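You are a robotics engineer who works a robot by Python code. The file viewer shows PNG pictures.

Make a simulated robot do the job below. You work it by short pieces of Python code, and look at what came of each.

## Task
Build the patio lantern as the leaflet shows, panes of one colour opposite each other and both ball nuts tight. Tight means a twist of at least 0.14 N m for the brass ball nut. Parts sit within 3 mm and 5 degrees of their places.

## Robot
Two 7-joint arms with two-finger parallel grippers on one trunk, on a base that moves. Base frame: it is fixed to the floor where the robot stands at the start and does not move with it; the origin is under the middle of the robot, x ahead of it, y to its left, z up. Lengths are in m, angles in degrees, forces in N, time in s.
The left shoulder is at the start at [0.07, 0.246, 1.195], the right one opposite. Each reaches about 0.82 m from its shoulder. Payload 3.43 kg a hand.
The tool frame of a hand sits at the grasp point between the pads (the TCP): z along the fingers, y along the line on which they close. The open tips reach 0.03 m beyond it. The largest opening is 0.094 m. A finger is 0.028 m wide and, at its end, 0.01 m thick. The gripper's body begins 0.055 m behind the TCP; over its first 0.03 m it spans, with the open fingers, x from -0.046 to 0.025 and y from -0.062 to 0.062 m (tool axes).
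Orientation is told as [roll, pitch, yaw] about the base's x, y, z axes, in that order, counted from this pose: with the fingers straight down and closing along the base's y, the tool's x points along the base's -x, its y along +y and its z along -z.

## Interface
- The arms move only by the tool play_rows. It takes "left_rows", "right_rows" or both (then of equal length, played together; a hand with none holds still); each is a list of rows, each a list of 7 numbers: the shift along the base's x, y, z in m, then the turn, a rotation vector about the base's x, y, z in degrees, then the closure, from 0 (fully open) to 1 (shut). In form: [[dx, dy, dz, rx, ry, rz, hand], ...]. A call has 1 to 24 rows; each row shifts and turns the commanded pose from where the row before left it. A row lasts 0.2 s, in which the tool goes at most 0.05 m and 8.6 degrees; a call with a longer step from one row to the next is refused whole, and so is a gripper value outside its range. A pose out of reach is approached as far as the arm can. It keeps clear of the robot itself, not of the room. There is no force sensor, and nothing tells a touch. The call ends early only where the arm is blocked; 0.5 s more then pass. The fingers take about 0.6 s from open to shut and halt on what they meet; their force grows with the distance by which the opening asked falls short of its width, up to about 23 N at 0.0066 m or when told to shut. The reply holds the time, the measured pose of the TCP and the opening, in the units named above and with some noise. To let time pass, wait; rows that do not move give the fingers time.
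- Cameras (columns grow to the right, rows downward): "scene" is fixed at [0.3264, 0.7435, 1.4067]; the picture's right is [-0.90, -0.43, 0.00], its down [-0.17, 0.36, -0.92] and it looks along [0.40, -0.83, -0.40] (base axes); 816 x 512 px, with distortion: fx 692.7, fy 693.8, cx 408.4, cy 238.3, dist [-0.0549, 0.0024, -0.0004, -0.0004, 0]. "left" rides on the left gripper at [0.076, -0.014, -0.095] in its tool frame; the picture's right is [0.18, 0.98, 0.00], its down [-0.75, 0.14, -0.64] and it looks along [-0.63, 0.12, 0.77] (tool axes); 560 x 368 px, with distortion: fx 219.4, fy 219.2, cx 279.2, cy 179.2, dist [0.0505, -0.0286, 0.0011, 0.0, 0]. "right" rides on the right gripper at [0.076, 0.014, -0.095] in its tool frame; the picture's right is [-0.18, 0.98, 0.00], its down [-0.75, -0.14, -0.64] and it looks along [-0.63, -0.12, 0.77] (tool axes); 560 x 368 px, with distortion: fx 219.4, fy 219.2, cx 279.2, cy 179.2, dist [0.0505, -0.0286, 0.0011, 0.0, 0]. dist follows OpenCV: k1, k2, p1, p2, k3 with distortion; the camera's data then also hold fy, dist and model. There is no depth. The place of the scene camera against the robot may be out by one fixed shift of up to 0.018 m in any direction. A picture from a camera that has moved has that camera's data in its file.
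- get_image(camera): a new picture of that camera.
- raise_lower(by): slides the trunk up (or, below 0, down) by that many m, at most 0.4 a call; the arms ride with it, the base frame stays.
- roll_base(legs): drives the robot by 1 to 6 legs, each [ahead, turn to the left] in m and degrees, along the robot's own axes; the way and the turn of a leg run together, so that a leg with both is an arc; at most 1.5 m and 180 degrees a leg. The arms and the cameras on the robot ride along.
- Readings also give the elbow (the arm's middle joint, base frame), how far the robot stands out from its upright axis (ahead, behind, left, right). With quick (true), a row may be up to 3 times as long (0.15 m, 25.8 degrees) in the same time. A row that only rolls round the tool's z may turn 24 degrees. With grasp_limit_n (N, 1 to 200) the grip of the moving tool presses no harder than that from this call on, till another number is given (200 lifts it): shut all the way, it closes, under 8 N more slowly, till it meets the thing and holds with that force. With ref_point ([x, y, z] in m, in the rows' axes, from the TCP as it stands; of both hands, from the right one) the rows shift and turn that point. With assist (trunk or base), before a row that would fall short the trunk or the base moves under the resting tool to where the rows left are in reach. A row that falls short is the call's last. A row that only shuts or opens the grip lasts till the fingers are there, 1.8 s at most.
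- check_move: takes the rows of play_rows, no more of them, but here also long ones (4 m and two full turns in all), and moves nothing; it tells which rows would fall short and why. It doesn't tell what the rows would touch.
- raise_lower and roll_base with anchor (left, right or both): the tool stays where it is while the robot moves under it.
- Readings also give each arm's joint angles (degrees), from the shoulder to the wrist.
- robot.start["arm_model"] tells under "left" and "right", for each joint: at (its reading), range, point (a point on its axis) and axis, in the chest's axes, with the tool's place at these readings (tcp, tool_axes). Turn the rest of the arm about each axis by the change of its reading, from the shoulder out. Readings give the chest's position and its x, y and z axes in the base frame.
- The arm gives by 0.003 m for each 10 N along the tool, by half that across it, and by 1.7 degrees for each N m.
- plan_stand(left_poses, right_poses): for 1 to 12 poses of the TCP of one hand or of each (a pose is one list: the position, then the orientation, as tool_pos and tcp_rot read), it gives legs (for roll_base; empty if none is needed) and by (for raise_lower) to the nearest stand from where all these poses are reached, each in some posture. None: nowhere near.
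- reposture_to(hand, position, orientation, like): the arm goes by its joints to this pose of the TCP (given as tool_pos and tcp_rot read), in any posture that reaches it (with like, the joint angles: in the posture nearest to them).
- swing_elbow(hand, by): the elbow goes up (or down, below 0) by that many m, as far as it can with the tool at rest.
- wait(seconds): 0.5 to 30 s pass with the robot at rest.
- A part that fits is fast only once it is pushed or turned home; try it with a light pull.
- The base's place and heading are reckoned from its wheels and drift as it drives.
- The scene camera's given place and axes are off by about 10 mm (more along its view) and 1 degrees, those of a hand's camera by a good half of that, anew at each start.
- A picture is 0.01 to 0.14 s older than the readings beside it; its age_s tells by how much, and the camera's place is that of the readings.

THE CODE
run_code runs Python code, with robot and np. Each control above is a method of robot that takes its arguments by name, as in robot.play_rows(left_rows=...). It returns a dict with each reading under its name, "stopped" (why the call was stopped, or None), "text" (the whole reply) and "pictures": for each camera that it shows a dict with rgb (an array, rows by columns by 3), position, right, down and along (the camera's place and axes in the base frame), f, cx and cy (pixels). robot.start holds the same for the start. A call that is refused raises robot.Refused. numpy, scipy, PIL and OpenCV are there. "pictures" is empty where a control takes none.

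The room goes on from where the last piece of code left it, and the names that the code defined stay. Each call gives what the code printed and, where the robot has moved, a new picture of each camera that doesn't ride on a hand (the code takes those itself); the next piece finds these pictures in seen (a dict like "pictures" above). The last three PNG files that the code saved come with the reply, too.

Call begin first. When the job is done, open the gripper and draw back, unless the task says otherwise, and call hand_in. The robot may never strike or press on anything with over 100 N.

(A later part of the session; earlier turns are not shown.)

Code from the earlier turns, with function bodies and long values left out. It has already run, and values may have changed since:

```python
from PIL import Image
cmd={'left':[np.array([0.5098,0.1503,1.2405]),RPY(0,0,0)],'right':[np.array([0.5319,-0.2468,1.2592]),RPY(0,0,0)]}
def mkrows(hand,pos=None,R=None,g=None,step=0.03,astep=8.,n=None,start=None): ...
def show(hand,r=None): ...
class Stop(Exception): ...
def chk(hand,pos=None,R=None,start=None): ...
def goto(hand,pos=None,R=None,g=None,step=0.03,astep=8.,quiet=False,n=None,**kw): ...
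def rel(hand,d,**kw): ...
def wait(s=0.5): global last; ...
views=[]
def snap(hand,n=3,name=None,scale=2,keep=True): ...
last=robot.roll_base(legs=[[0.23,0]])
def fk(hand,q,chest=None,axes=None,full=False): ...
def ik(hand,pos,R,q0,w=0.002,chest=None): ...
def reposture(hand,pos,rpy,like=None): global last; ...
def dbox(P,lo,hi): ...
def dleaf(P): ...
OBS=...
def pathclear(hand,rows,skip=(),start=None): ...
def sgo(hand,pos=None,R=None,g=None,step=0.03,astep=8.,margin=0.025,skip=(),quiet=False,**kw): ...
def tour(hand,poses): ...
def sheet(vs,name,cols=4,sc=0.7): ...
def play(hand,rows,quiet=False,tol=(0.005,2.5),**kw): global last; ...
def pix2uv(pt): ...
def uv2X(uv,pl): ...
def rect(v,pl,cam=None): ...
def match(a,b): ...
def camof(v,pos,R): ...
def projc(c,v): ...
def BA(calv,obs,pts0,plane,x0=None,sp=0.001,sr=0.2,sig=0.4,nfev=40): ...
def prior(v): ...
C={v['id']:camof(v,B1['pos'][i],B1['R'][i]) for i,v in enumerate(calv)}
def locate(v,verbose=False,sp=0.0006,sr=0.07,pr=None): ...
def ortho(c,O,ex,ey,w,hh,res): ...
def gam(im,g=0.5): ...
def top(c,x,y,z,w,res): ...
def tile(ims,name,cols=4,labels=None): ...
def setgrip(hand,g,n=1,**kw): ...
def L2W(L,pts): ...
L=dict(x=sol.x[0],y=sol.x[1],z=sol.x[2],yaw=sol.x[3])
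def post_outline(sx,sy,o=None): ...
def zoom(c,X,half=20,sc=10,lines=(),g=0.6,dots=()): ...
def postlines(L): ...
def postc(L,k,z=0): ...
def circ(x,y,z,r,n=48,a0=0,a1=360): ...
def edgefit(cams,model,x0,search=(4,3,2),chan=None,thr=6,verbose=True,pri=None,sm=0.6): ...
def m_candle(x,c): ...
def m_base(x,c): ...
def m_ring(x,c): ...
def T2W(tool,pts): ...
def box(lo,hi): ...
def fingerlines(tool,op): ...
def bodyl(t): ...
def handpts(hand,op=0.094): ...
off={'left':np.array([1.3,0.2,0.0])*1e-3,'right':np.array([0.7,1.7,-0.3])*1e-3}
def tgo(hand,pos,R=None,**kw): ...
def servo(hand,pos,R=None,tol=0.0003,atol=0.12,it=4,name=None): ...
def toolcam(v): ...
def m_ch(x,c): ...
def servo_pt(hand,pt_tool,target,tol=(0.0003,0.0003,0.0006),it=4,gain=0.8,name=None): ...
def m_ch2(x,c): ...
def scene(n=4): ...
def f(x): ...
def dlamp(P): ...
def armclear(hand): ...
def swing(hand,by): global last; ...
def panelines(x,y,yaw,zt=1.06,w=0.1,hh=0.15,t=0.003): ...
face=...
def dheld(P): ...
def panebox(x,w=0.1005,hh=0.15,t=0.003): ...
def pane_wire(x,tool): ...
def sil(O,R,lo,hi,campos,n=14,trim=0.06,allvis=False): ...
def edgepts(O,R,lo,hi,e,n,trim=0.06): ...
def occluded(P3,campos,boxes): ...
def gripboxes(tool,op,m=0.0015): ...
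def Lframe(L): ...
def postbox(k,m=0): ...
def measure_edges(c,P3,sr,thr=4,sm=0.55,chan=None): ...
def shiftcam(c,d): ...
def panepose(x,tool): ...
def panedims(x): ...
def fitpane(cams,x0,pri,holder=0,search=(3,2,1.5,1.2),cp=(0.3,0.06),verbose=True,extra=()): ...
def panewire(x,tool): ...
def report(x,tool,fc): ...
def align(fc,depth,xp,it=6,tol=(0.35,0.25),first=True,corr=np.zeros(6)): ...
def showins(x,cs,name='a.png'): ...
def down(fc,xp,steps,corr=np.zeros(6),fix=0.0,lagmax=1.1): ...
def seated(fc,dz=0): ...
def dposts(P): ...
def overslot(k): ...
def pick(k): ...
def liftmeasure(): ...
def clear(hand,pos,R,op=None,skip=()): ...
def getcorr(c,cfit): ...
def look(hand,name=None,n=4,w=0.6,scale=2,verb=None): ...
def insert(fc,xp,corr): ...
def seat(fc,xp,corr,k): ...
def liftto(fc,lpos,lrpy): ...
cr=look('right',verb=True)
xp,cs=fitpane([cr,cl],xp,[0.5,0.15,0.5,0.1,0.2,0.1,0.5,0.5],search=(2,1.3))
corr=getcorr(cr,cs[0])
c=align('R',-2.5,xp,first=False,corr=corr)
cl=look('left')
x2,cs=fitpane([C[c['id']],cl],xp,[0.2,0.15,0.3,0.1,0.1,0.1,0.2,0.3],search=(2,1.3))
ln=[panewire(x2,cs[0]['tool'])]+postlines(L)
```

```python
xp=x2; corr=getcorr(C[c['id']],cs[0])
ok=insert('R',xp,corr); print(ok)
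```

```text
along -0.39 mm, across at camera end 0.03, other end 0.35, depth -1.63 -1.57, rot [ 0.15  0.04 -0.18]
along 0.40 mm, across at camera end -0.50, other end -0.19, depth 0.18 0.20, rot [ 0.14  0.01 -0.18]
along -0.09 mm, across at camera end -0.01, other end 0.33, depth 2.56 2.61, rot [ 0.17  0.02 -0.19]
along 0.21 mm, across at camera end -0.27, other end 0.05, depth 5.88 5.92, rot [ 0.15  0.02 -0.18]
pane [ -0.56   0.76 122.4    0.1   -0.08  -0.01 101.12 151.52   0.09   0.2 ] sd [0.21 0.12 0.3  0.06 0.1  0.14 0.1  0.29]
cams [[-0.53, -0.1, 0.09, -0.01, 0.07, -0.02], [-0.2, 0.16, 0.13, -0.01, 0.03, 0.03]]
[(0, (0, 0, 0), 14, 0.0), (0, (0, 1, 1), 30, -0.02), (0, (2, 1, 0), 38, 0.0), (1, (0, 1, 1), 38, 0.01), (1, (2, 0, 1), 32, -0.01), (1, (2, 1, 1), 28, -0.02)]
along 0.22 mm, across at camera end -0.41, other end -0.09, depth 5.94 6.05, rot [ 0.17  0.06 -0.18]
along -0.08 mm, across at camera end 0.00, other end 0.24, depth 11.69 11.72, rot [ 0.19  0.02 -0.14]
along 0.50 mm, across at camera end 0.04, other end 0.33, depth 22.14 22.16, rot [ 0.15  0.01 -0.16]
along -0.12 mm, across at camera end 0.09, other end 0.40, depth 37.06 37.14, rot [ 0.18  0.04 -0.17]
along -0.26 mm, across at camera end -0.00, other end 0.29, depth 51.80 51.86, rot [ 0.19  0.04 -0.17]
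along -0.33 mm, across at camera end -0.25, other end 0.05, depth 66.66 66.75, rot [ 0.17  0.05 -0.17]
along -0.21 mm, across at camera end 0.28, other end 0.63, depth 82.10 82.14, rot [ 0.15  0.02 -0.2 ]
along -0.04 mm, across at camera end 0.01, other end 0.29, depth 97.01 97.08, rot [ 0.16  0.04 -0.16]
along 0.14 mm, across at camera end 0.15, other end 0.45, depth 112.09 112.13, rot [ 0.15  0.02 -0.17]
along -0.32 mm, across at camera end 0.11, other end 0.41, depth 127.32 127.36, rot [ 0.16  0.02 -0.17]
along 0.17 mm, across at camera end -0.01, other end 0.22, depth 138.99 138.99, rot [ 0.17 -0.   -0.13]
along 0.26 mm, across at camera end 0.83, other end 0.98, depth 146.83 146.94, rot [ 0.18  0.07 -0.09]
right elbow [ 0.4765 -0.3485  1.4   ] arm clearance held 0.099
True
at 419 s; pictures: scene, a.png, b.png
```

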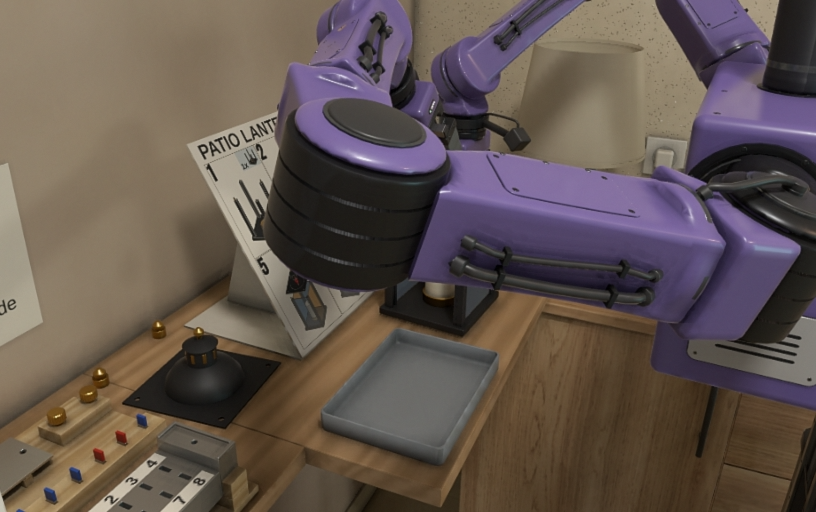

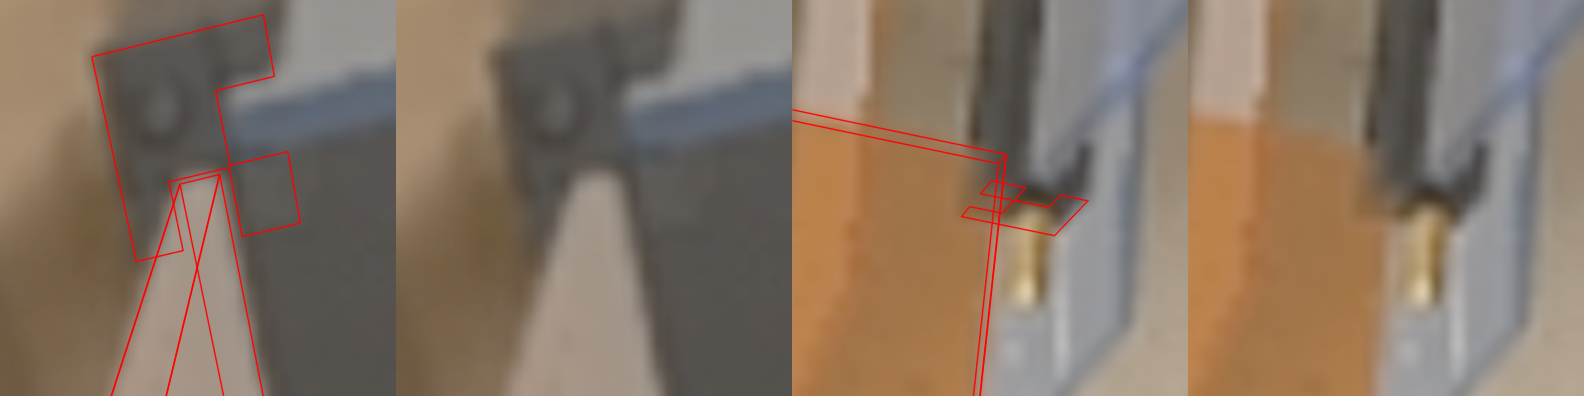

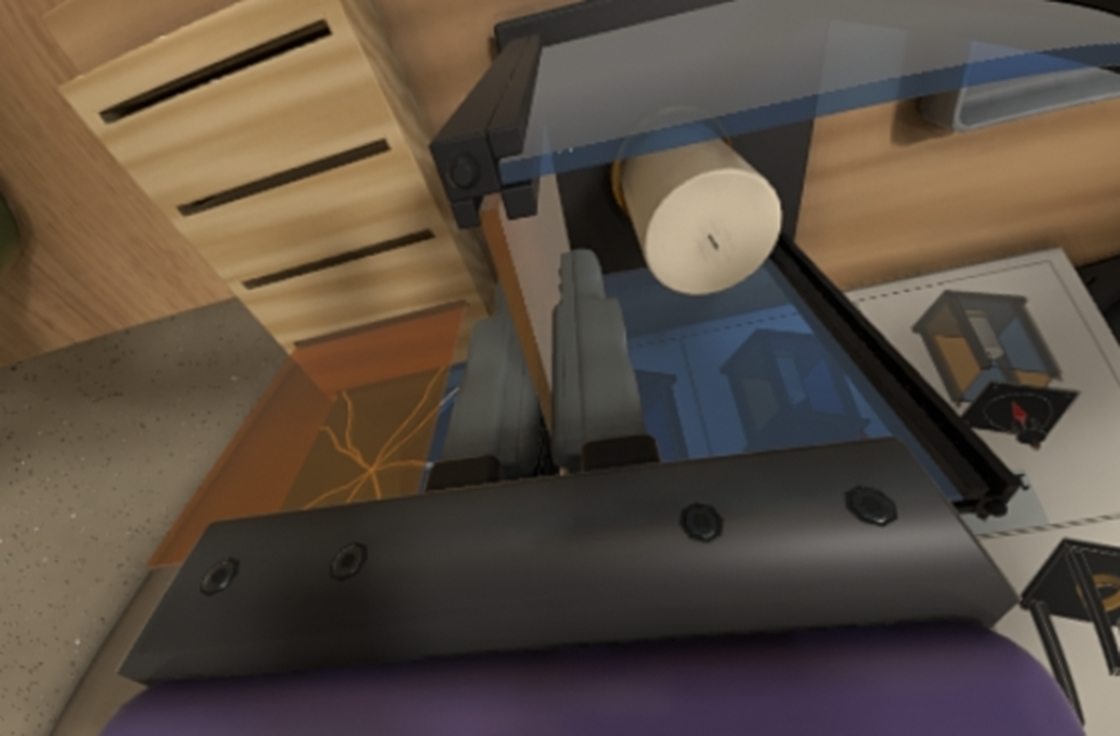

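```python
seat('R',xp,corr,'NR')
OBS.pop('held',None)
sgo('left',[0.675,0.135,1.16],[0,-38,-88])
overslot(4)
if last['right_elbow'][2]<1.37: swing('right',1.38-last['right_elbow'][2])
pick(4)
```

```text
along 0.26 mm, across at camera end 0.83, other end 0.98, depth 146.83 146.94, rot [ 0.18  0.07 -0.09]
along 0.33 mm, across at camera end 0.43, other end 0.73, depth 150.20 150.28, rot [ 0.2   0.05 -0.17]
along -0.48 mm, across at camera end 0.26, other end 0.65, depth 152.05 152.03, rot [ 0.15 -0.01 -0.22]
along 0.20 mm, across at camera end 0.02, other end 0.28, depth 152.84 152.79, rot [ 0.19 -0.03 -0.14]
along 0.21 mm, across at camera end 0.14, other end 0.35, depth 152.81 152.78, rot [ 0.21 -0.01 -0.12]
right t=424.4 pos [ 0.6684 -0.1297  1.0363] rpy [-0.1, 0.1, -1.8] open 0.019 err(mm) [ 0.6  2.8 -1.1] aerr [-0.1  0.1  0.1] q [143.1, 24.0, 36.8, 114.5, -30.8, -65.4, 73.4]
right t=426.9 pos [ 0.666  -0.1288  1.1322] rpy [-0.1, 0.0, -1.8] open 0.019 err(mm) [-1.8  3.7 -0.2] aerr [-0.1  0.   0.1] q [152.9, 25.8, 40.2, 110.0, -16.2, -81.1, 73.3]
left t=428.9 pos [0.6764 0.135  1.1606] rpy [-0.2, -38.3, -87.9] open 0.0942 err(mm) [1.4 0.  0.6] aerr [-0.3  0.1 -0. ] q [107.5, 63.5, 89.5, 114.1, -29.8, -82.7, -14.4]
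right t=431.9 pos [ 0.7105 -0.2375  1.133 ] rpy [0.1, -0.2, 92.8] open 0.0232 err(mm) [-0.7  2.8 -2.1] aerr [ 0.2  0.1 -0.3] q [135.1, 50.3, 56.2, 103.9, -29.6, -105.4, -15.2]
right elbow [ 0.4533 -0.4538  1.327 ] arm clearance lamp 0.075
right t=433.0 pos [ 0.7104 -0.2376  1.1338] rpy [0.1, -0.1, 93.4] open 0.0232 err(mm) [-0.8  2.7 -1.3] aerr [0.1 0.1 0.3] q [148.2, 41.6, 38.2, 103.9, -24.2, -92.6, -27.2]
right elbow [ 0.4385 -0.4254  1.3779] arm clearance lamp 0.124
right t=434.0 pos [ 0.7089 -0.2371  1.0995] rpy [0.1, 0.0, 93.4] open 0.0232 err(mm) [-2.3  3.2 -0.6] aerr [-0.   0.1  0.3] q [145.5, 42.2, 36.9, 106.3, -29.3, -87.2, -27.9]
right t=436.3 pos [ 0.712  -0.2388  1.0311] rpy [0.1, 0.0, 93.4] open 0.0232 err(mm) [-0.4  2.5 -1. ] aerr [-0.   0.1  0.3] q [138.2, 42.4, 35.2, 108.3, -39.0, -77.4, -29.0]
right elbow [ 0.4657 -0.4285  1.3461] arm clearance lamp 0.084
   e [-0.16  0.12  0.28]
right t=437.5 pos [ 0.7116 -0.2386  1.0314] rpy [0.2, -0.1, 93.3] open 0.0069 err(mm) [-0.8  2.7 -0.7] aerr [0.1 0.2 0.2] q [138.2, 42.4, 35.2, 108.2, -38.8, -77.5, -29.0]
right t=438.2 pos [ 0.7116 -0.2386  1.0314] rpy [0.3, 0.0, 93.2] open 0.0069 err(mm) [-0.8  2.7 -0.7] aerr [-0.   0.3  0.1] q [138.1, 42.4, 35.2, 108.2, -38.7, -77.5, -29.0]
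right t=439.7 pos [ 0.7095 -0.2397  1.0354] rpy [0.2, 0.0, 93.2] open 0.0069 err(mm) [-2.9  1.6 -2.7] aerr [-0.   0.2  0.1] q [138.9, 42.5, 35.2, 108.2, -38.1, -78.2, -29.0]
at 440 s; pictures: scene, c.png, a.png, b.png
```

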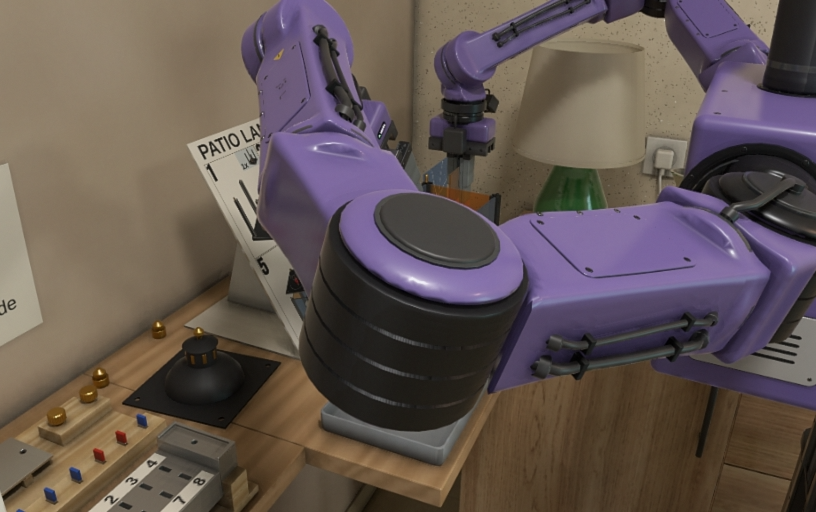

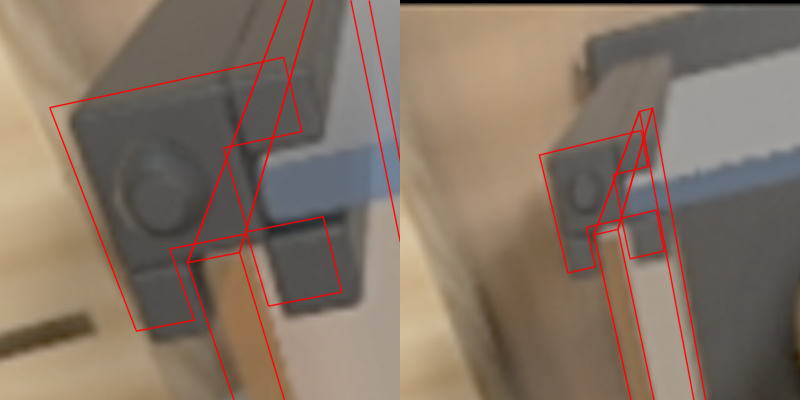

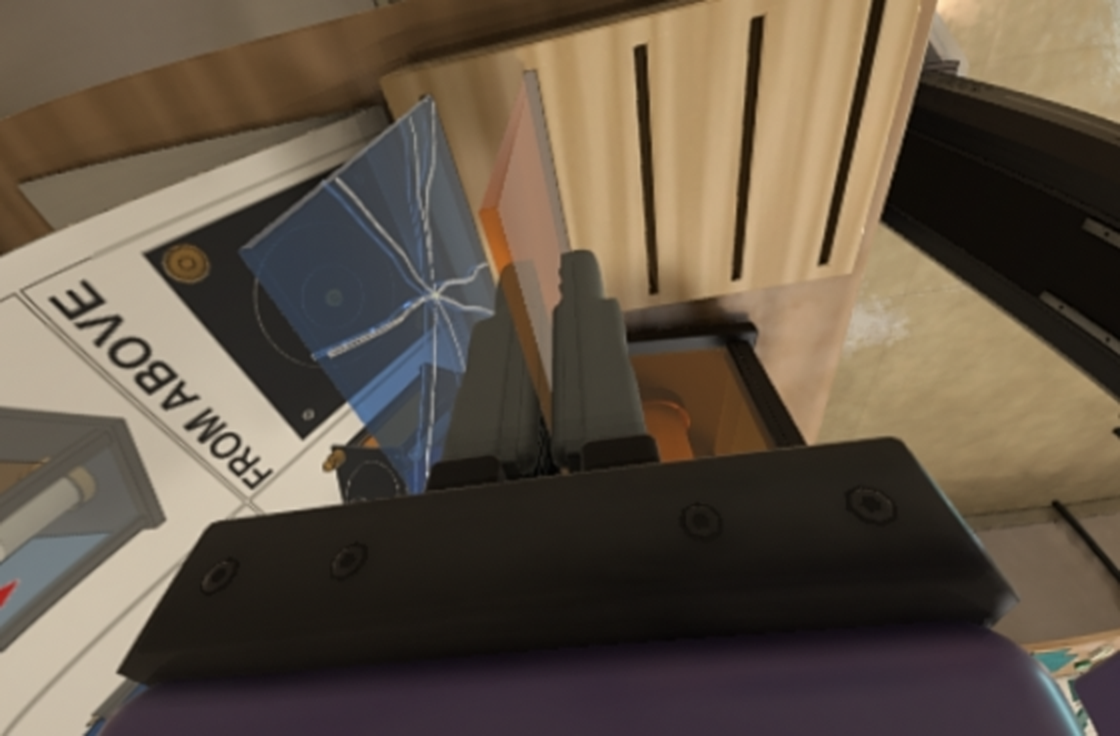

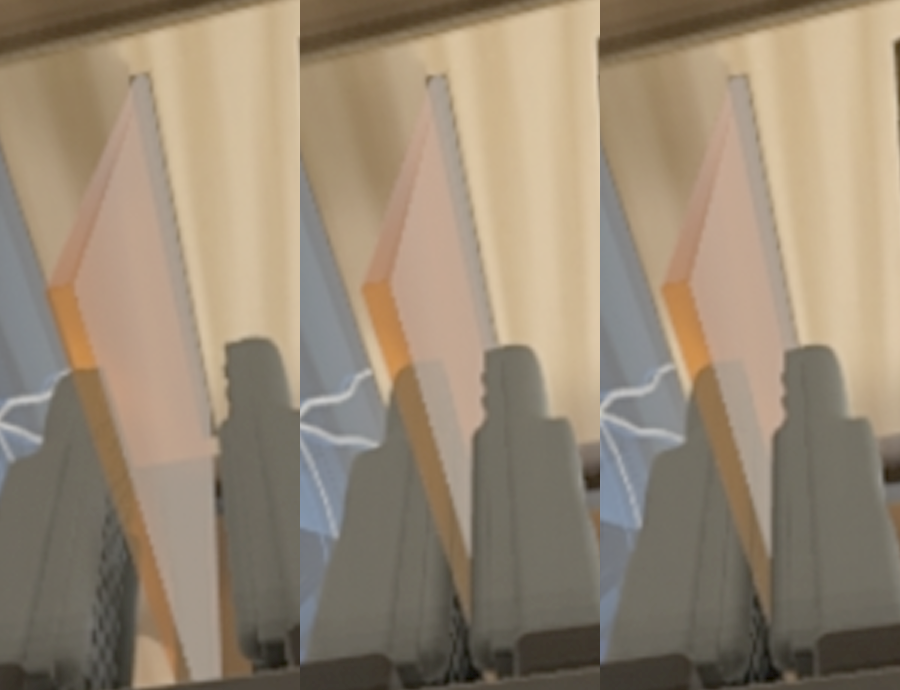

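```python
xp,corr=liftto('L',[0.675,0.10,1.16],[0,-38,-88])
```

```text
right t=447.9 pos [ 0.6661 -0.1486  1.2218] rpy [-0.2, 0.0, -2.2] open 0.0069 err(mm) [-1.5  3.6 -0.4] aerr [-0.2  0.  -0.2] q [160.1, 27.4, 41.1, 102.3, -3.9, -97.7, 74.4]
right elbow [ 0.4092 -0.3615  1.4385] arm clearance held 0.1
right t=449.9 pos [ 0.6675 -0.0207  1.2121] rpy [-0.1, 0.0, -2.1] open 0.0069 err(mm) [-2.9  2.7 -0.1] aerr [-0.1  0.  -0.1] q [152.9, 8.6, 49.6, 90.6, 1.9, -93.8, 80.6]
right elbow [ 0.4474 -0.2677  1.4434] arm clearance held 0.099
left t=450.9 pos [0.6755 0.101  1.1603] rpy [-0.3, -38.1, -87.8] open 0.0942 err(mm) [0.5 1.  0.3] aerr [-0.1  0.2  0. ] q [106.4, 58.1, 90.8, 113.8, -33.1, -79.7, -10.6]
left elbow [0.4686 0.4777 1.2452] arm clearance cab 0.112
view 227 n 129 med 0.07 dpos [-0.3  -0.36 -0.78] tool [0.6754 0.1002 1.1591] [ -0.25 -38.13 -87.76] tool-cmd [ 0.38  0.18 -0.86]
view 228 n 67 med 0.09 dpos [ 0.2  -0.36 -0.48] tool [ 0.6695 -0.019   1.2113] [-0.06  0.11 -2.13] tool-cmd [-0.95  4.43 -0.9 ]
pane [ -0.14   0.71 122.67   0.07   0.04  -0.04 101.26 151.3    0.05   0.08] sd [0.2  0.11 0.38 0.07 0.12 0.1  0.33 0.73]
cams [[-0.39, -0.03, 0.1, -0.01, 0.06, -0.01], [-0.08, 0.05, 0.14, -0.03, 0.01, -0.01]]
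[(0, (0, 0, 0), 13, -0.0), (0, (0, 1, 1), 31, 0.03), (0, (2, 1, 0), 39, -0.03), (1, (0, 1, 1), 28, -0.01), (1, (2, 0, 1), 27, -0.02), (1, (2, 1, 1), 27, -0.02)]
along 2.13 mm, across at camera end 2.13, other end 2.00, depth -21.70 -21.32, rot [0.14 0.22 0.07]
at 452 s; pictures: scene, a.png
```

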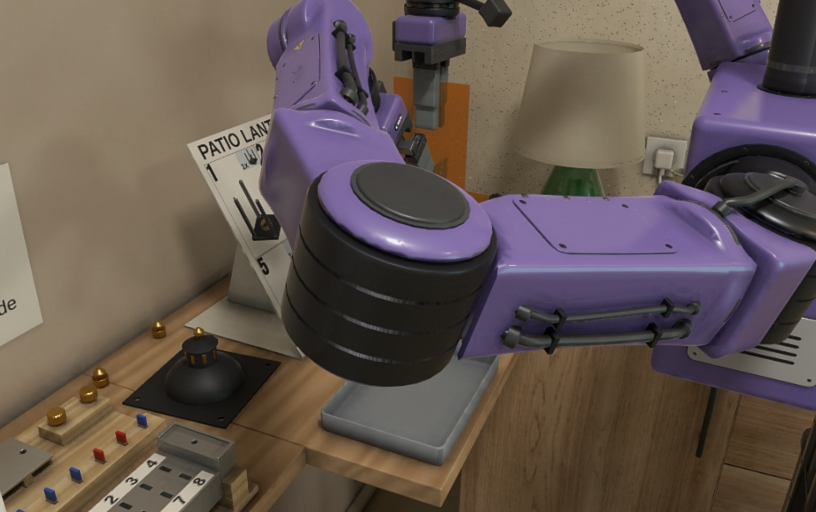

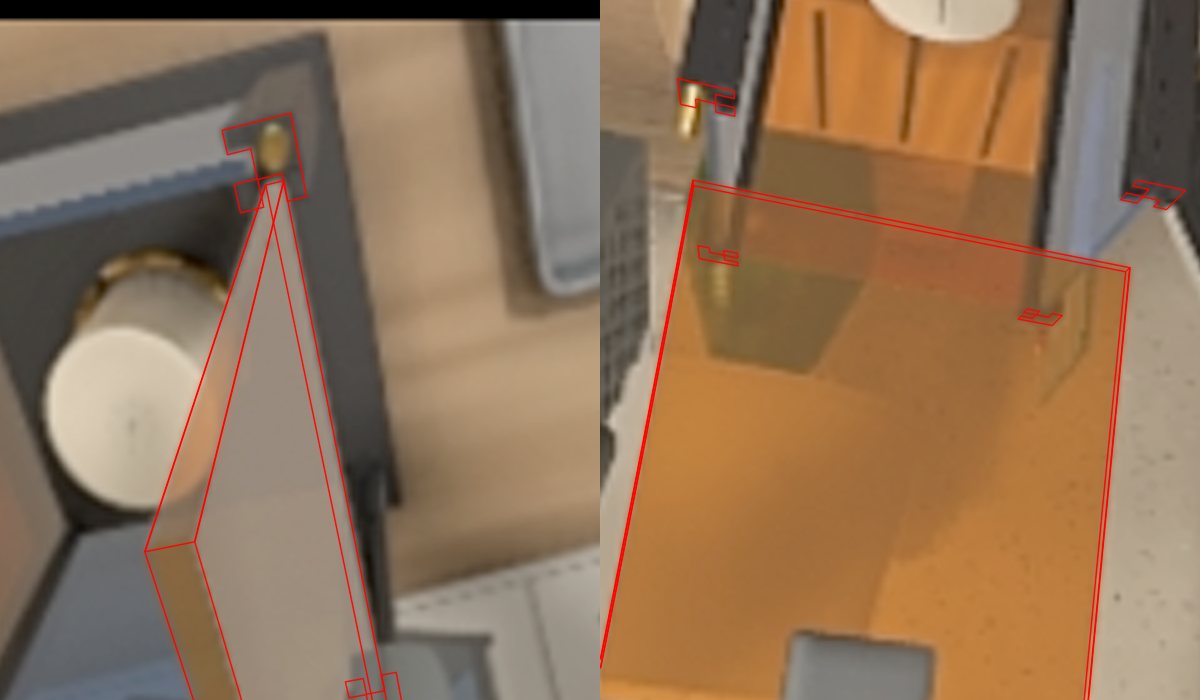

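```python
c=align('L',-7,xp,it=1,corr=corr)
c=align('L',-2.5,xp,first=False,corr=corr)
cl=look('left')
x2,cs=fitpane([C[c['id']],cl],xp,[0.2,0.15,0.3,0.1,0.1,0.1,0.2,0.3],search=(2,1.3))
report(x2,cs[0]['tool'],'L'); showins(x2,cs)
```

```text
along 2.12 mm, across at camera end 2.06, other end 1.94, depth -21.68 -21.30, rot [0.14 0.22 0.07]
t: 453.9
left_tool_pos: [0.6748, 0.1003, 1.1593]
left_tcp_rot: [-0.3, -38.1, -87.8]
left_opening: 0.0942
left_joint angles: [106.4, 58.1, 90.8, 113.8, -33.1, -79.7, -10.6]
left_elbow: [0.4685, 0.4752, 1.2449]
right_tool_pos: [0.6701, -0.0211, 1.1966]
right_tcp_rot: [-0.1, 0.1, -2.2]
right_opening: 0.0069
right_joint angles: [152.1, 8.7, 48.9, 92.1, 0.0, -91.0, 79.6]
right_elbow: [0.4491, -0.2699, 1.4424]
right joints allow a turn about the tool's z of: [120.0, -320.0]
trunk travel left (down, up): [-0.775, 0.065]
robot x, y, heading: [0.2265, 0.0012, 0.0]
stands out: [0.511, 0.272, 0.543, 0.338]
chest position: [0.2282, 0.0007, 1.1944]
chest axes: [[1.0, -0.001, -0.0003], [0.001, 1.0, -0.0002], [0.0003, 0.0002, 1.0]]
right t=453.9 pos [ 0.6701 -0.0211  1.1966] rpy [-0.1, 0.1, -2.2] open 0.0069 err(mm) [-2.4  4.4 -1.1] aerr [-0.1  0.1 -0.2] q [152.1, 8.7, 48.9, 92.1, 0.0, -91.0, 79.6]
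Traceback (most recent call last):
  File "code63", line 2, in <module>
    c=align('L',-7,xp,it=1,corr=corr)
  File "code47", line 16, in align
    goto('right',cmd['right'][0]+Rf@d*1e-3*g+lever-dR@lever,dR@cmd['right'][1],quiet=True,n=max(2,int(np.ceil(abs(d[2])/4))))
    ~~~~^^^^^^^^^^^^^^^^^^^^^^^^^^^^^^^^^^^^^^^^^^^^^^^^^^^^^^^^^^^^^^^^^^^^^^^^^^^^^^^^^^^^^^^^^^^^^^^^^^^^^^^^^^^^^^^^^^^^^
  File "code5", line 43, in goto
    return play(hand,rows,quiet,**kw)
  File "code14", line 13, in play
    print(last['text']); show(hand); raise Stop(str(last['stopped']))
                                     ^^^^^^^^^^^^^^^^^^^^^^^^^^^^^^^^
Stop: None
at 454 s; pictures: scene
```

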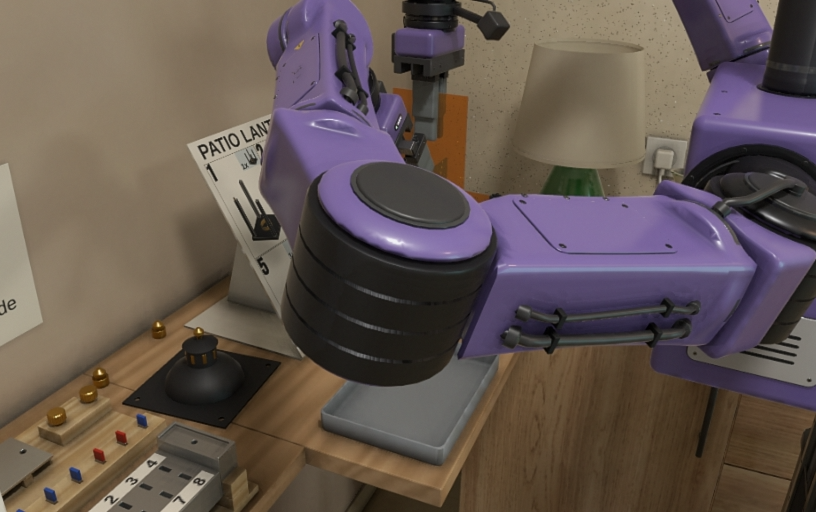

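```python
def rezero(hand,c=None):
    c=c or look(hand); cmd[hand][0]=c['tool'][0].copy(); off[hand]=np.zeros(3); return c
rezero('right')
c=align('L',-2.5,xp,first=False,corr=corr)
cl=look('left')
x2,cs=fitpane([C[c['id']],cl],xp,[0.2,0.15,0.3,0.1,0.1,0.1,0.2,0.3],search=(2,1.3))
report(x2,cs[0]['tool'],'L'); showins(x2,cs)
```

```text
along 0.20 mm, across at camera end -0.03, other end -0.13, depth -7.00 -6.65, rot [0.11 0.2  0.06]
along 0.06 mm, across at camera end -1.04, other end -1.12, depth -2.38 -2.00, rot [0.13 0.22 0.04]
along 0.14 mm, across at camera end 0.12, other end 0.02, depth -2.97 -2.60, rot [0.13 0.2  0.05]
pane [ -0.08   0.72 122.53   0.09   0.05  -0.05 101.26 151.3    0.04   0.13] sd [0.13 0.09 0.24 0.05 0.07 0.09 0.17 0.28]
cams [[-0.41, -0.05, 0.2, -0.01, 0.07, -0.04], [-0.09, 0.1, 0.11, -0.02, 0.01, -0.03]]
[(0, (0, 0, 0), 13, -0.01), (0, (0, 1, 1), 31, 0.03), (0, (2, 1, 0), 38, -0.02), (1, (0, 1, 1), 39, -0.07), (1, (2, 0, 1), 32, -0.01), (1, (2, 1, 1), 26, -0.0)]
along 0.25 mm, across at camera end 0.07, other end -0.05, depth -3.22 -2.84, rot [0.15 0.21 0.06]
at 458 s; pictures: scene, a.png
```

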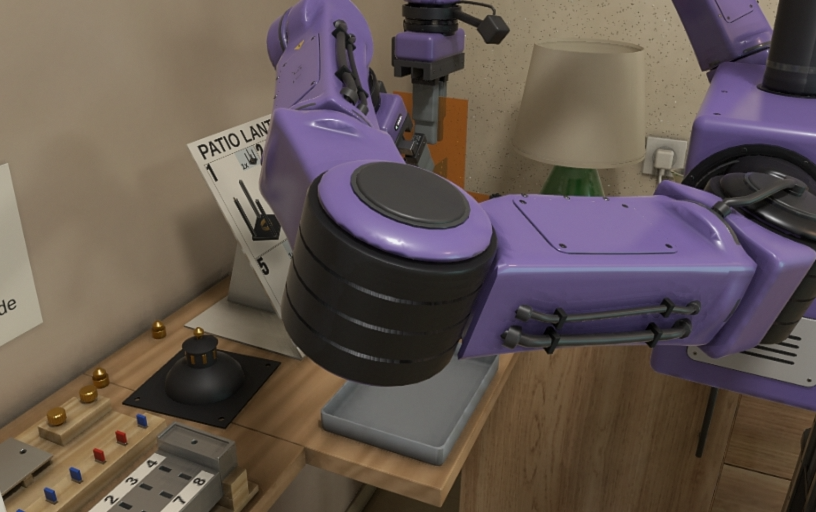

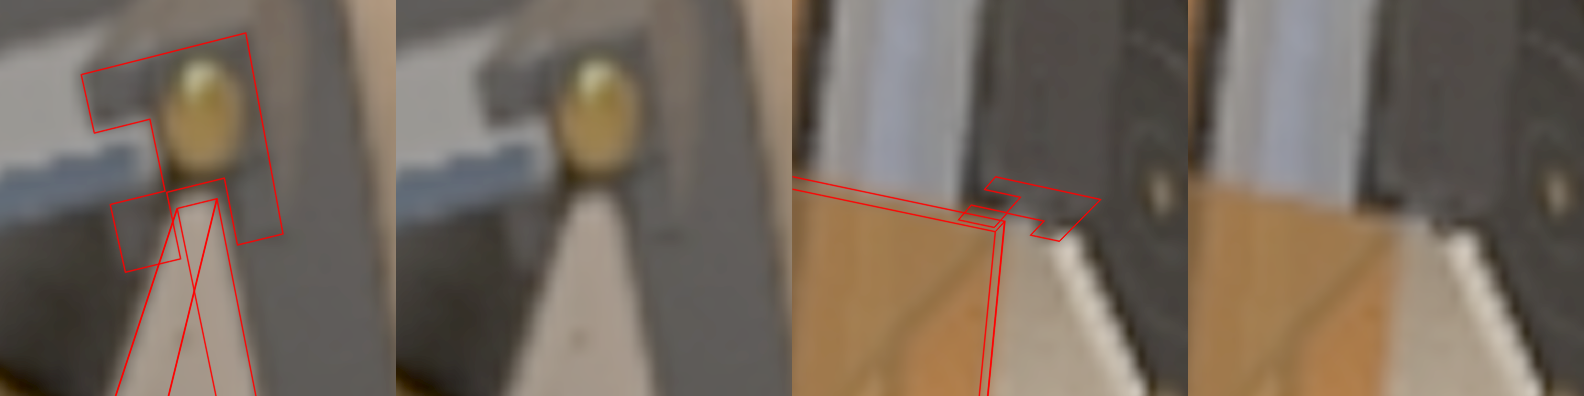

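```python
xp=x2; corr=getcorr(C[c['id']],cs[0])
print(clear('right',cmd['right'][0]-[0,0,0.08],cmd['right'][1],skip=('lantern',)),clear('right',cmd['right'][0]-[0,0,0.156],cmd['right'][1],skip=('lantern',)))
ok=insert('L',xp,corr); print(ok)
```

```text
(0.0465, 'other') (0.0401, 'other')
along -0.03 mm, across at camera end 0.14, other end 0.06, depth -1.34 -0.95, rot [0.11 0.22 0.04]
along 0.23 mm, across at camera end 0.26, other end 0.12, depth 0.76 1.17, rot [0.15 0.24 0.08]
along -0.25 mm, across at camera end 0.41, other end 0.31, depth 3.54 3.94, rot [0.14 0.23 0.05]
along 0.05 mm, across at camera end 0.35, other end 0.25, depth 6.67 7.06, rot [0.15 0.22 0.06]
pane [ -0.08   0.73 122.48   0.09   0.04  -0.07 101.25 151.31   0.03   0.14] sd [0.19 0.12 0.31 0.06 0.1  0.14 0.1  0.29]
cams [[-0.34, -0.07, 0.1, -0.02, 0.05, -0.03], [-0.1, 0.09, 0.16, -0.02, 0.01, -0.02]]
[(0, (0, 0, 0), 14, -0.02), (0, (0, 1, 1), 30, 0.02), (0, (2, 1, 0), 38, -0.02), (1, (0, 1, 1), 30, 0.03), (1, (2, 0, 1), 34, -0.01), (1, (2, 1, 1), 29, 0.02)]
along -0.07 mm, across at camera end 0.31, other end 0.26, depth 6.72 7.08, rot [0.16 0.2  0.03]
along 0.37 mm, across at camera end 0.10, other end 0.05, depth 11.90 12.24, rot [0.12 0.19 0.03]
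along -0.25 mm, across at camera end -0.44, other end -0.51, depth 21.87 22.27, rot [0.1  0.23 0.04]
along 0.52 mm, across at camera end -0.47, other end -0.55, depth 37.14 37.54, rot [0.12 0.23 0.04]
along 0.21 mm, across at camera end -0.37, other end -0.43, depth 52.13 52.59, rot [0.16 0.26 0.03]
along 0.56 mm, across at camera end -0.15, other end -0.22, depth 67.15 67.55, rot [0.14 0.23 0.04]
along -0.05 mm, across at camera end 0.18, other end 0.06, depth 81.79 82.23, rot [0.16 0.25 0.07]
along 0.36 mm, across at camera end -0.26, other end -0.42, depth 97.14 97.55, rot [0.15 0.23 0.09]
along 0.21 mm, across at camera end 0.19, other end 0.03, depth 112.06 112.50, rot [0.18 0.25 0.09]
along 0.31 mm, across at camera end -0.07, other end -0.16, depth 127.05 127.47, rot [0.17 0.23 0.05]
along 0.38 mm, across at camera end -0.28, other end -0.44, depth 138.95 139.41, rot [0.15 0.26 0.09]
along 0.15 mm, across at camera end 0.20, other end 0.05, depth 146.41 146.78, rot [0.17 0.21 0.08]
right elbow [ 0.4975 -0.2483  1.4067] arm clearance lantern 0.099
True
at 483 s; pictures: scene, a.png, b.png
```

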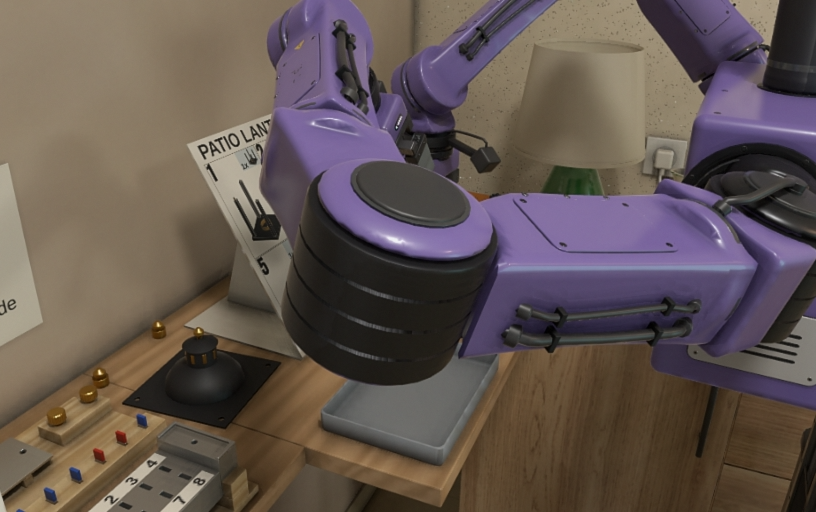

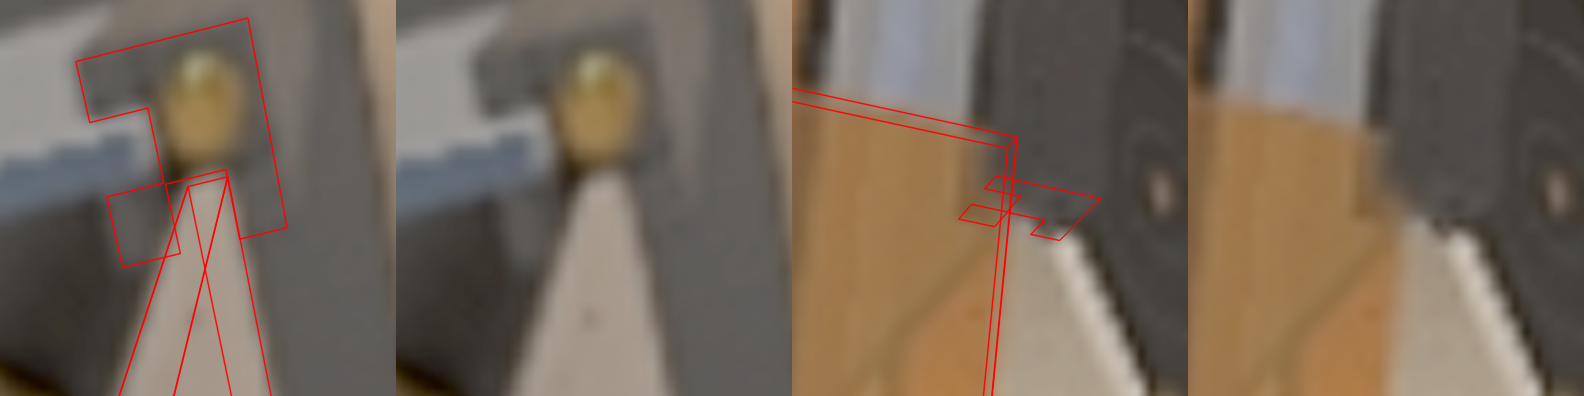

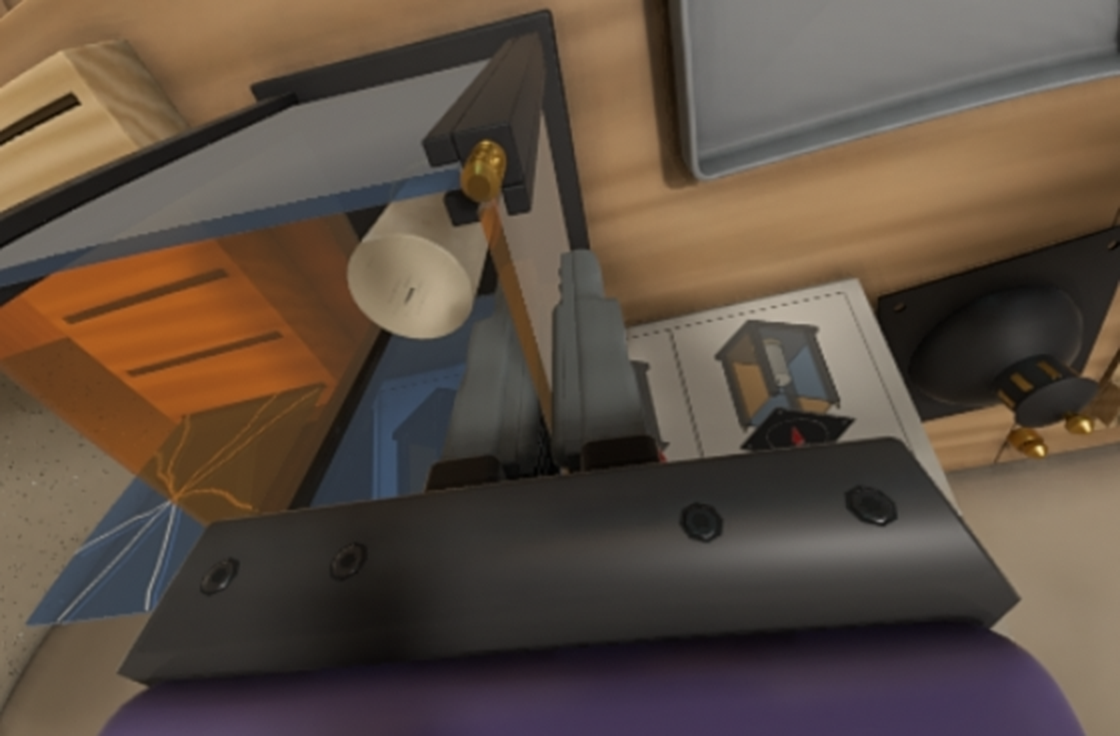

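```python
seat('L',xp,corr,'NL')
OBS.pop('held',None)
OBS['lantern']=lambda P:dbox((P-Lframe(L)[0])@Lframe(L)[1],[-0.066,-0.066,-0.17],[0.066,0.066,0.012])
OBS['panes']=lambda P:np.minimum(dbox(P,[0.56,-0.305,0.9],[0.775,-0.17,0.935]),dbox(P,[0.745,-0.29,0.9],[0.762,-0.18,1.061]))
sgo('right',[0.67,-0.09,1.2],[0,0,0],g=0); ct=look('right')
sgo('right',[0.63,-0.2,1.22],[0,0,45]); armclear('right')
rezero('left')
rv_=[]
sgo('left',[0.72,0.19,1.12],[0,-10,-45]); rv_.append(look('left',verb=True))
sgo('left',[0.78,0.23,1.10],[0,-10,0]); rv_.append(look('left','b.png',verb=True)); armclear('left')
Image.fromarray(gam(top(ct,L['x'],L['y'],L['z'],0.15,0.0002),0.7)).save('a.png')
```

```text
along 0.15 mm, across at camera end 0.20, other end 0.05, depth 146.41 146.78, rot [0.17 0.21 0.08]
along 0.13 mm, across at camera end -0.15, other end -0.33, depth 150.35 150.66, rot [0.2  0.18 0.1 ]
along 0.24 mm, across at camera end -0.09, other end -0.23, depth 151.98 152.27, rot [0.2  0.17 0.08]
along 0.02 mm, across at camera end 0.08, other end -0.05, depth 152.28 152.44, rot [0.18 0.09 0.07]
along 0.01 mm, across at camera end 0.06, other end -0.06, depth 152.19 152.40, rot [0.19 0.12 0.07]
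right t=488.4 pos [ 0.6723 -0.0209  1.0361] rpy [-0.2, 0.1, -2.1] open 0.0189 err(mm) [-0.4 -0.9  0.5] aerr [-0.2  0.1 -0.1] q [139.9, 4.7, 42.8, 102.7, -19.7, -63.4, 76.3]
right t=490.9 pos [ 0.6706 -0.0224  1.1302] rpy [-0.1, 0.0, -2.1] open 0.0189 err(mm) [-2.1 -2.4 -0.4] aerr [-0.1  0.  -0.1] q [147.9, 8.3, 47.0, 98.5, -8.7, -78.9, 77.8]
right t=492.9 pos [ 0.6691 -0.0903  1.201 ] rpy [0.1, 0.2, 0.1] open 0.0939 err(mm) [-0.9 -0.3  1. ] aerr [0.1 0.2 0.1] q [155.7, 19.6, 44.8, 100.2, -3.9, -91.8, 74.2]
right t=495.3 pos [ 0.6279 -0.2012  1.2208] rpy [-0.1, -0.2, 44.9] open 0.0939 err(mm) [-2.1 -1.2  0.8] aerr [ 0.1 -0.2 -0.1] q [156.7, 47.8, 51.4, 112.7, -11.1, -111.2, 41.6]
right elbow [ 0.3989 -0.4455  1.3821] arm clearance lamp 0.149
left t=497.8 pos [0.7218 0.1901 1.1202] rpy [0.0, -9.9, -45.1] open 0.0942 err(mm) [1.8 0.1 0.2] aerr [ 0.1  0.1 -0.1] q [120.1, 53.2, 73.1, 108.0, -41.9, -98.7, 37.7]
view 261 n 49 med 0.07 dpos [-0.37 -0.04  0.04] tool [0.7209 0.1906 1.1201] [  0.01  -9.93 -45.1 ] tool-cmd [0.88 0.64 0.11]
left t=500.1 pos [0.7804 0.2297 1.0999] rpy [0.2, -9.9, -0.2] open 0.0942 err(mm) [ 0.4 -0.3 -0.1] aerr [ 0.2  0.1 -0.2] q [122.5, 47.3, 63.5, 96.8, -47.6, -94.7, 73.1]
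view 262 n 55 med 0.08 dpos [ 0.27 -0.05  0.18] tool [0.7811 0.2304 1.1   ] [  0.2  -10.06  -0.25] tool-cmd [ 1.06  0.42 -0.02]
left elbow [0.487  0.4421 1.2993] arm clearance cab 0.148
at 501 s; pictures: scene, c.png, b.png, a.png
```

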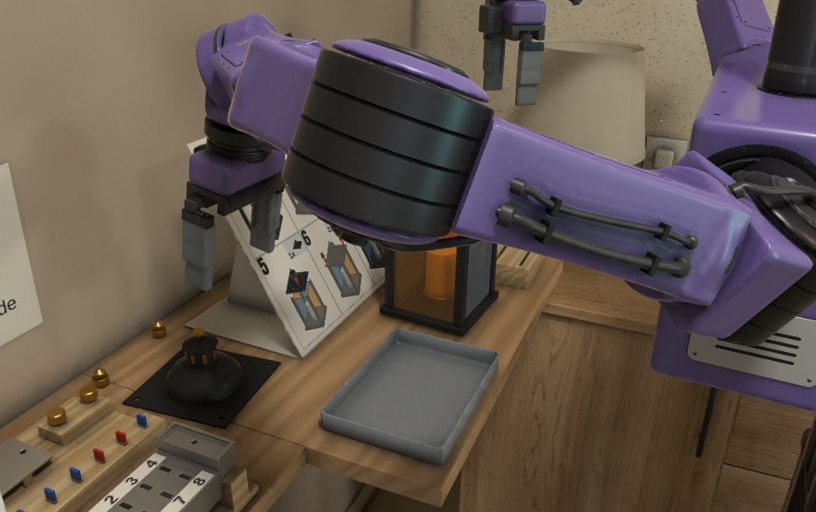

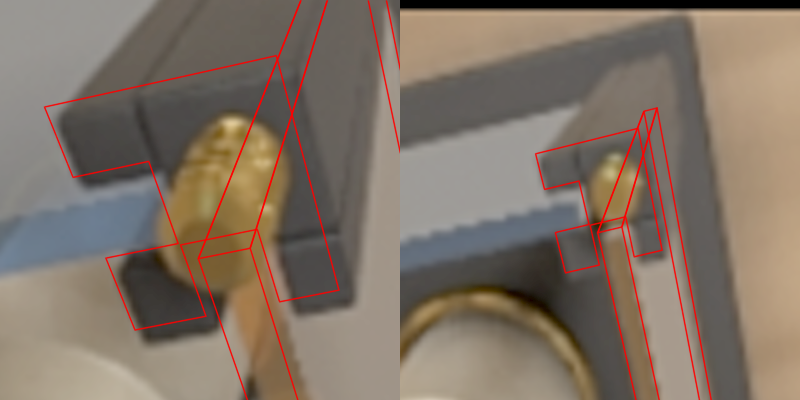

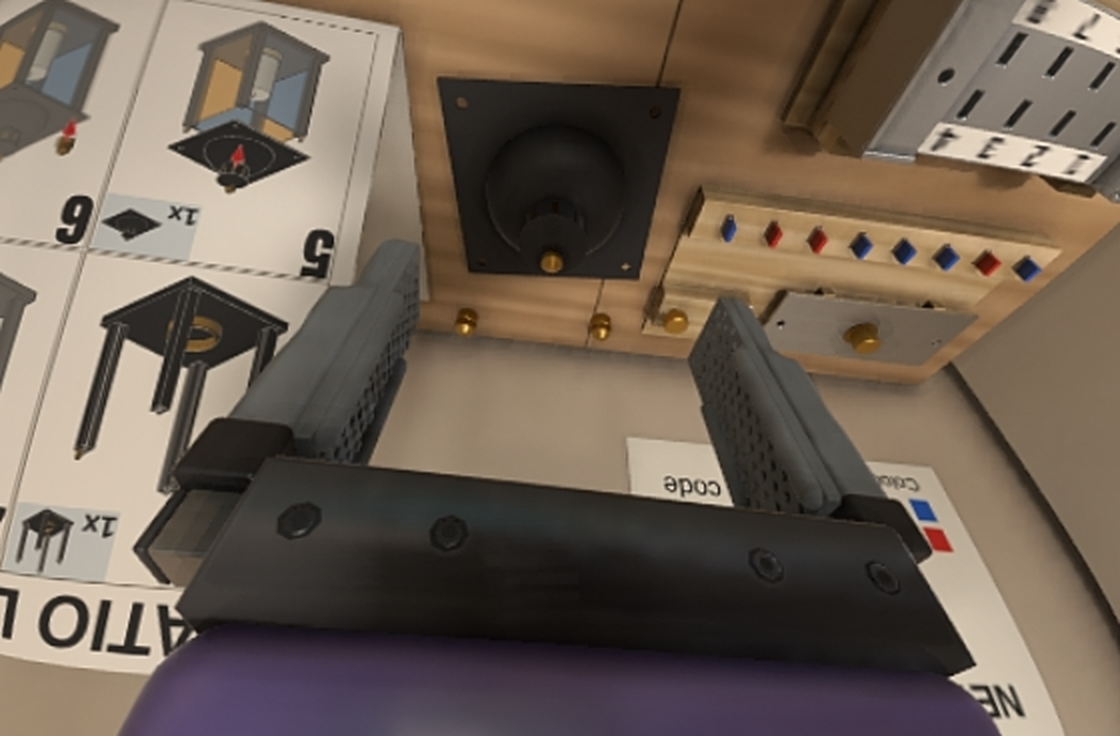

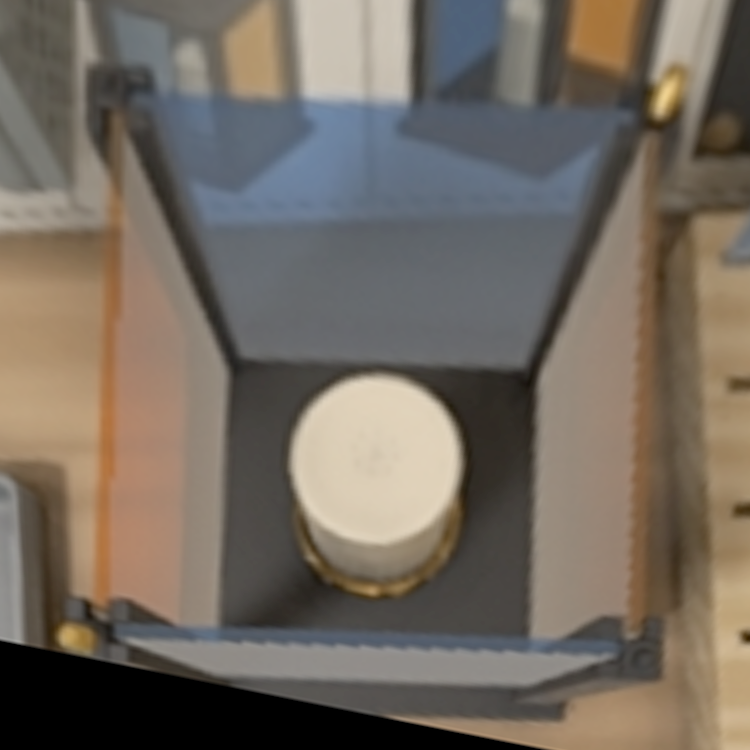

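```python
sgo('left',[0.825,0.245,1.035],[0,0,0],margin=0.012); rv_.append(look('left',verb=True)); armclear('left')
ids=[57,59,261,262,263,25]
tile([gam(top(C[i],0.835,0.228,0.906,0.18,0.00035),0.55) for i in ids],'a.png',3,ids)
```

```text
left t=501.9 pos [0.8265 0.2455 1.0354] rpy [-0.1, 0.2, -0.4] open 0.0942 err(mm) [1.5 0.5 0.4] aerr [-0.1  0.2 -0.4] q [110.5, 37.5, 63.1, 75.6, -40.8, -97.3, 62.0]
view 263 n 11 med 0.12 dpos [ 0.2   0.37 -0.05] tool [0.8263 0.2463 1.035 ] [-0.07  0.14 -0.24] tool-cmd [ 1.27  1.25 -0.04]
left elbow [0.5316 0.403  1.2684] arm clearance leaflet 0.089
at 503 s; pictures: scene, a.png
```

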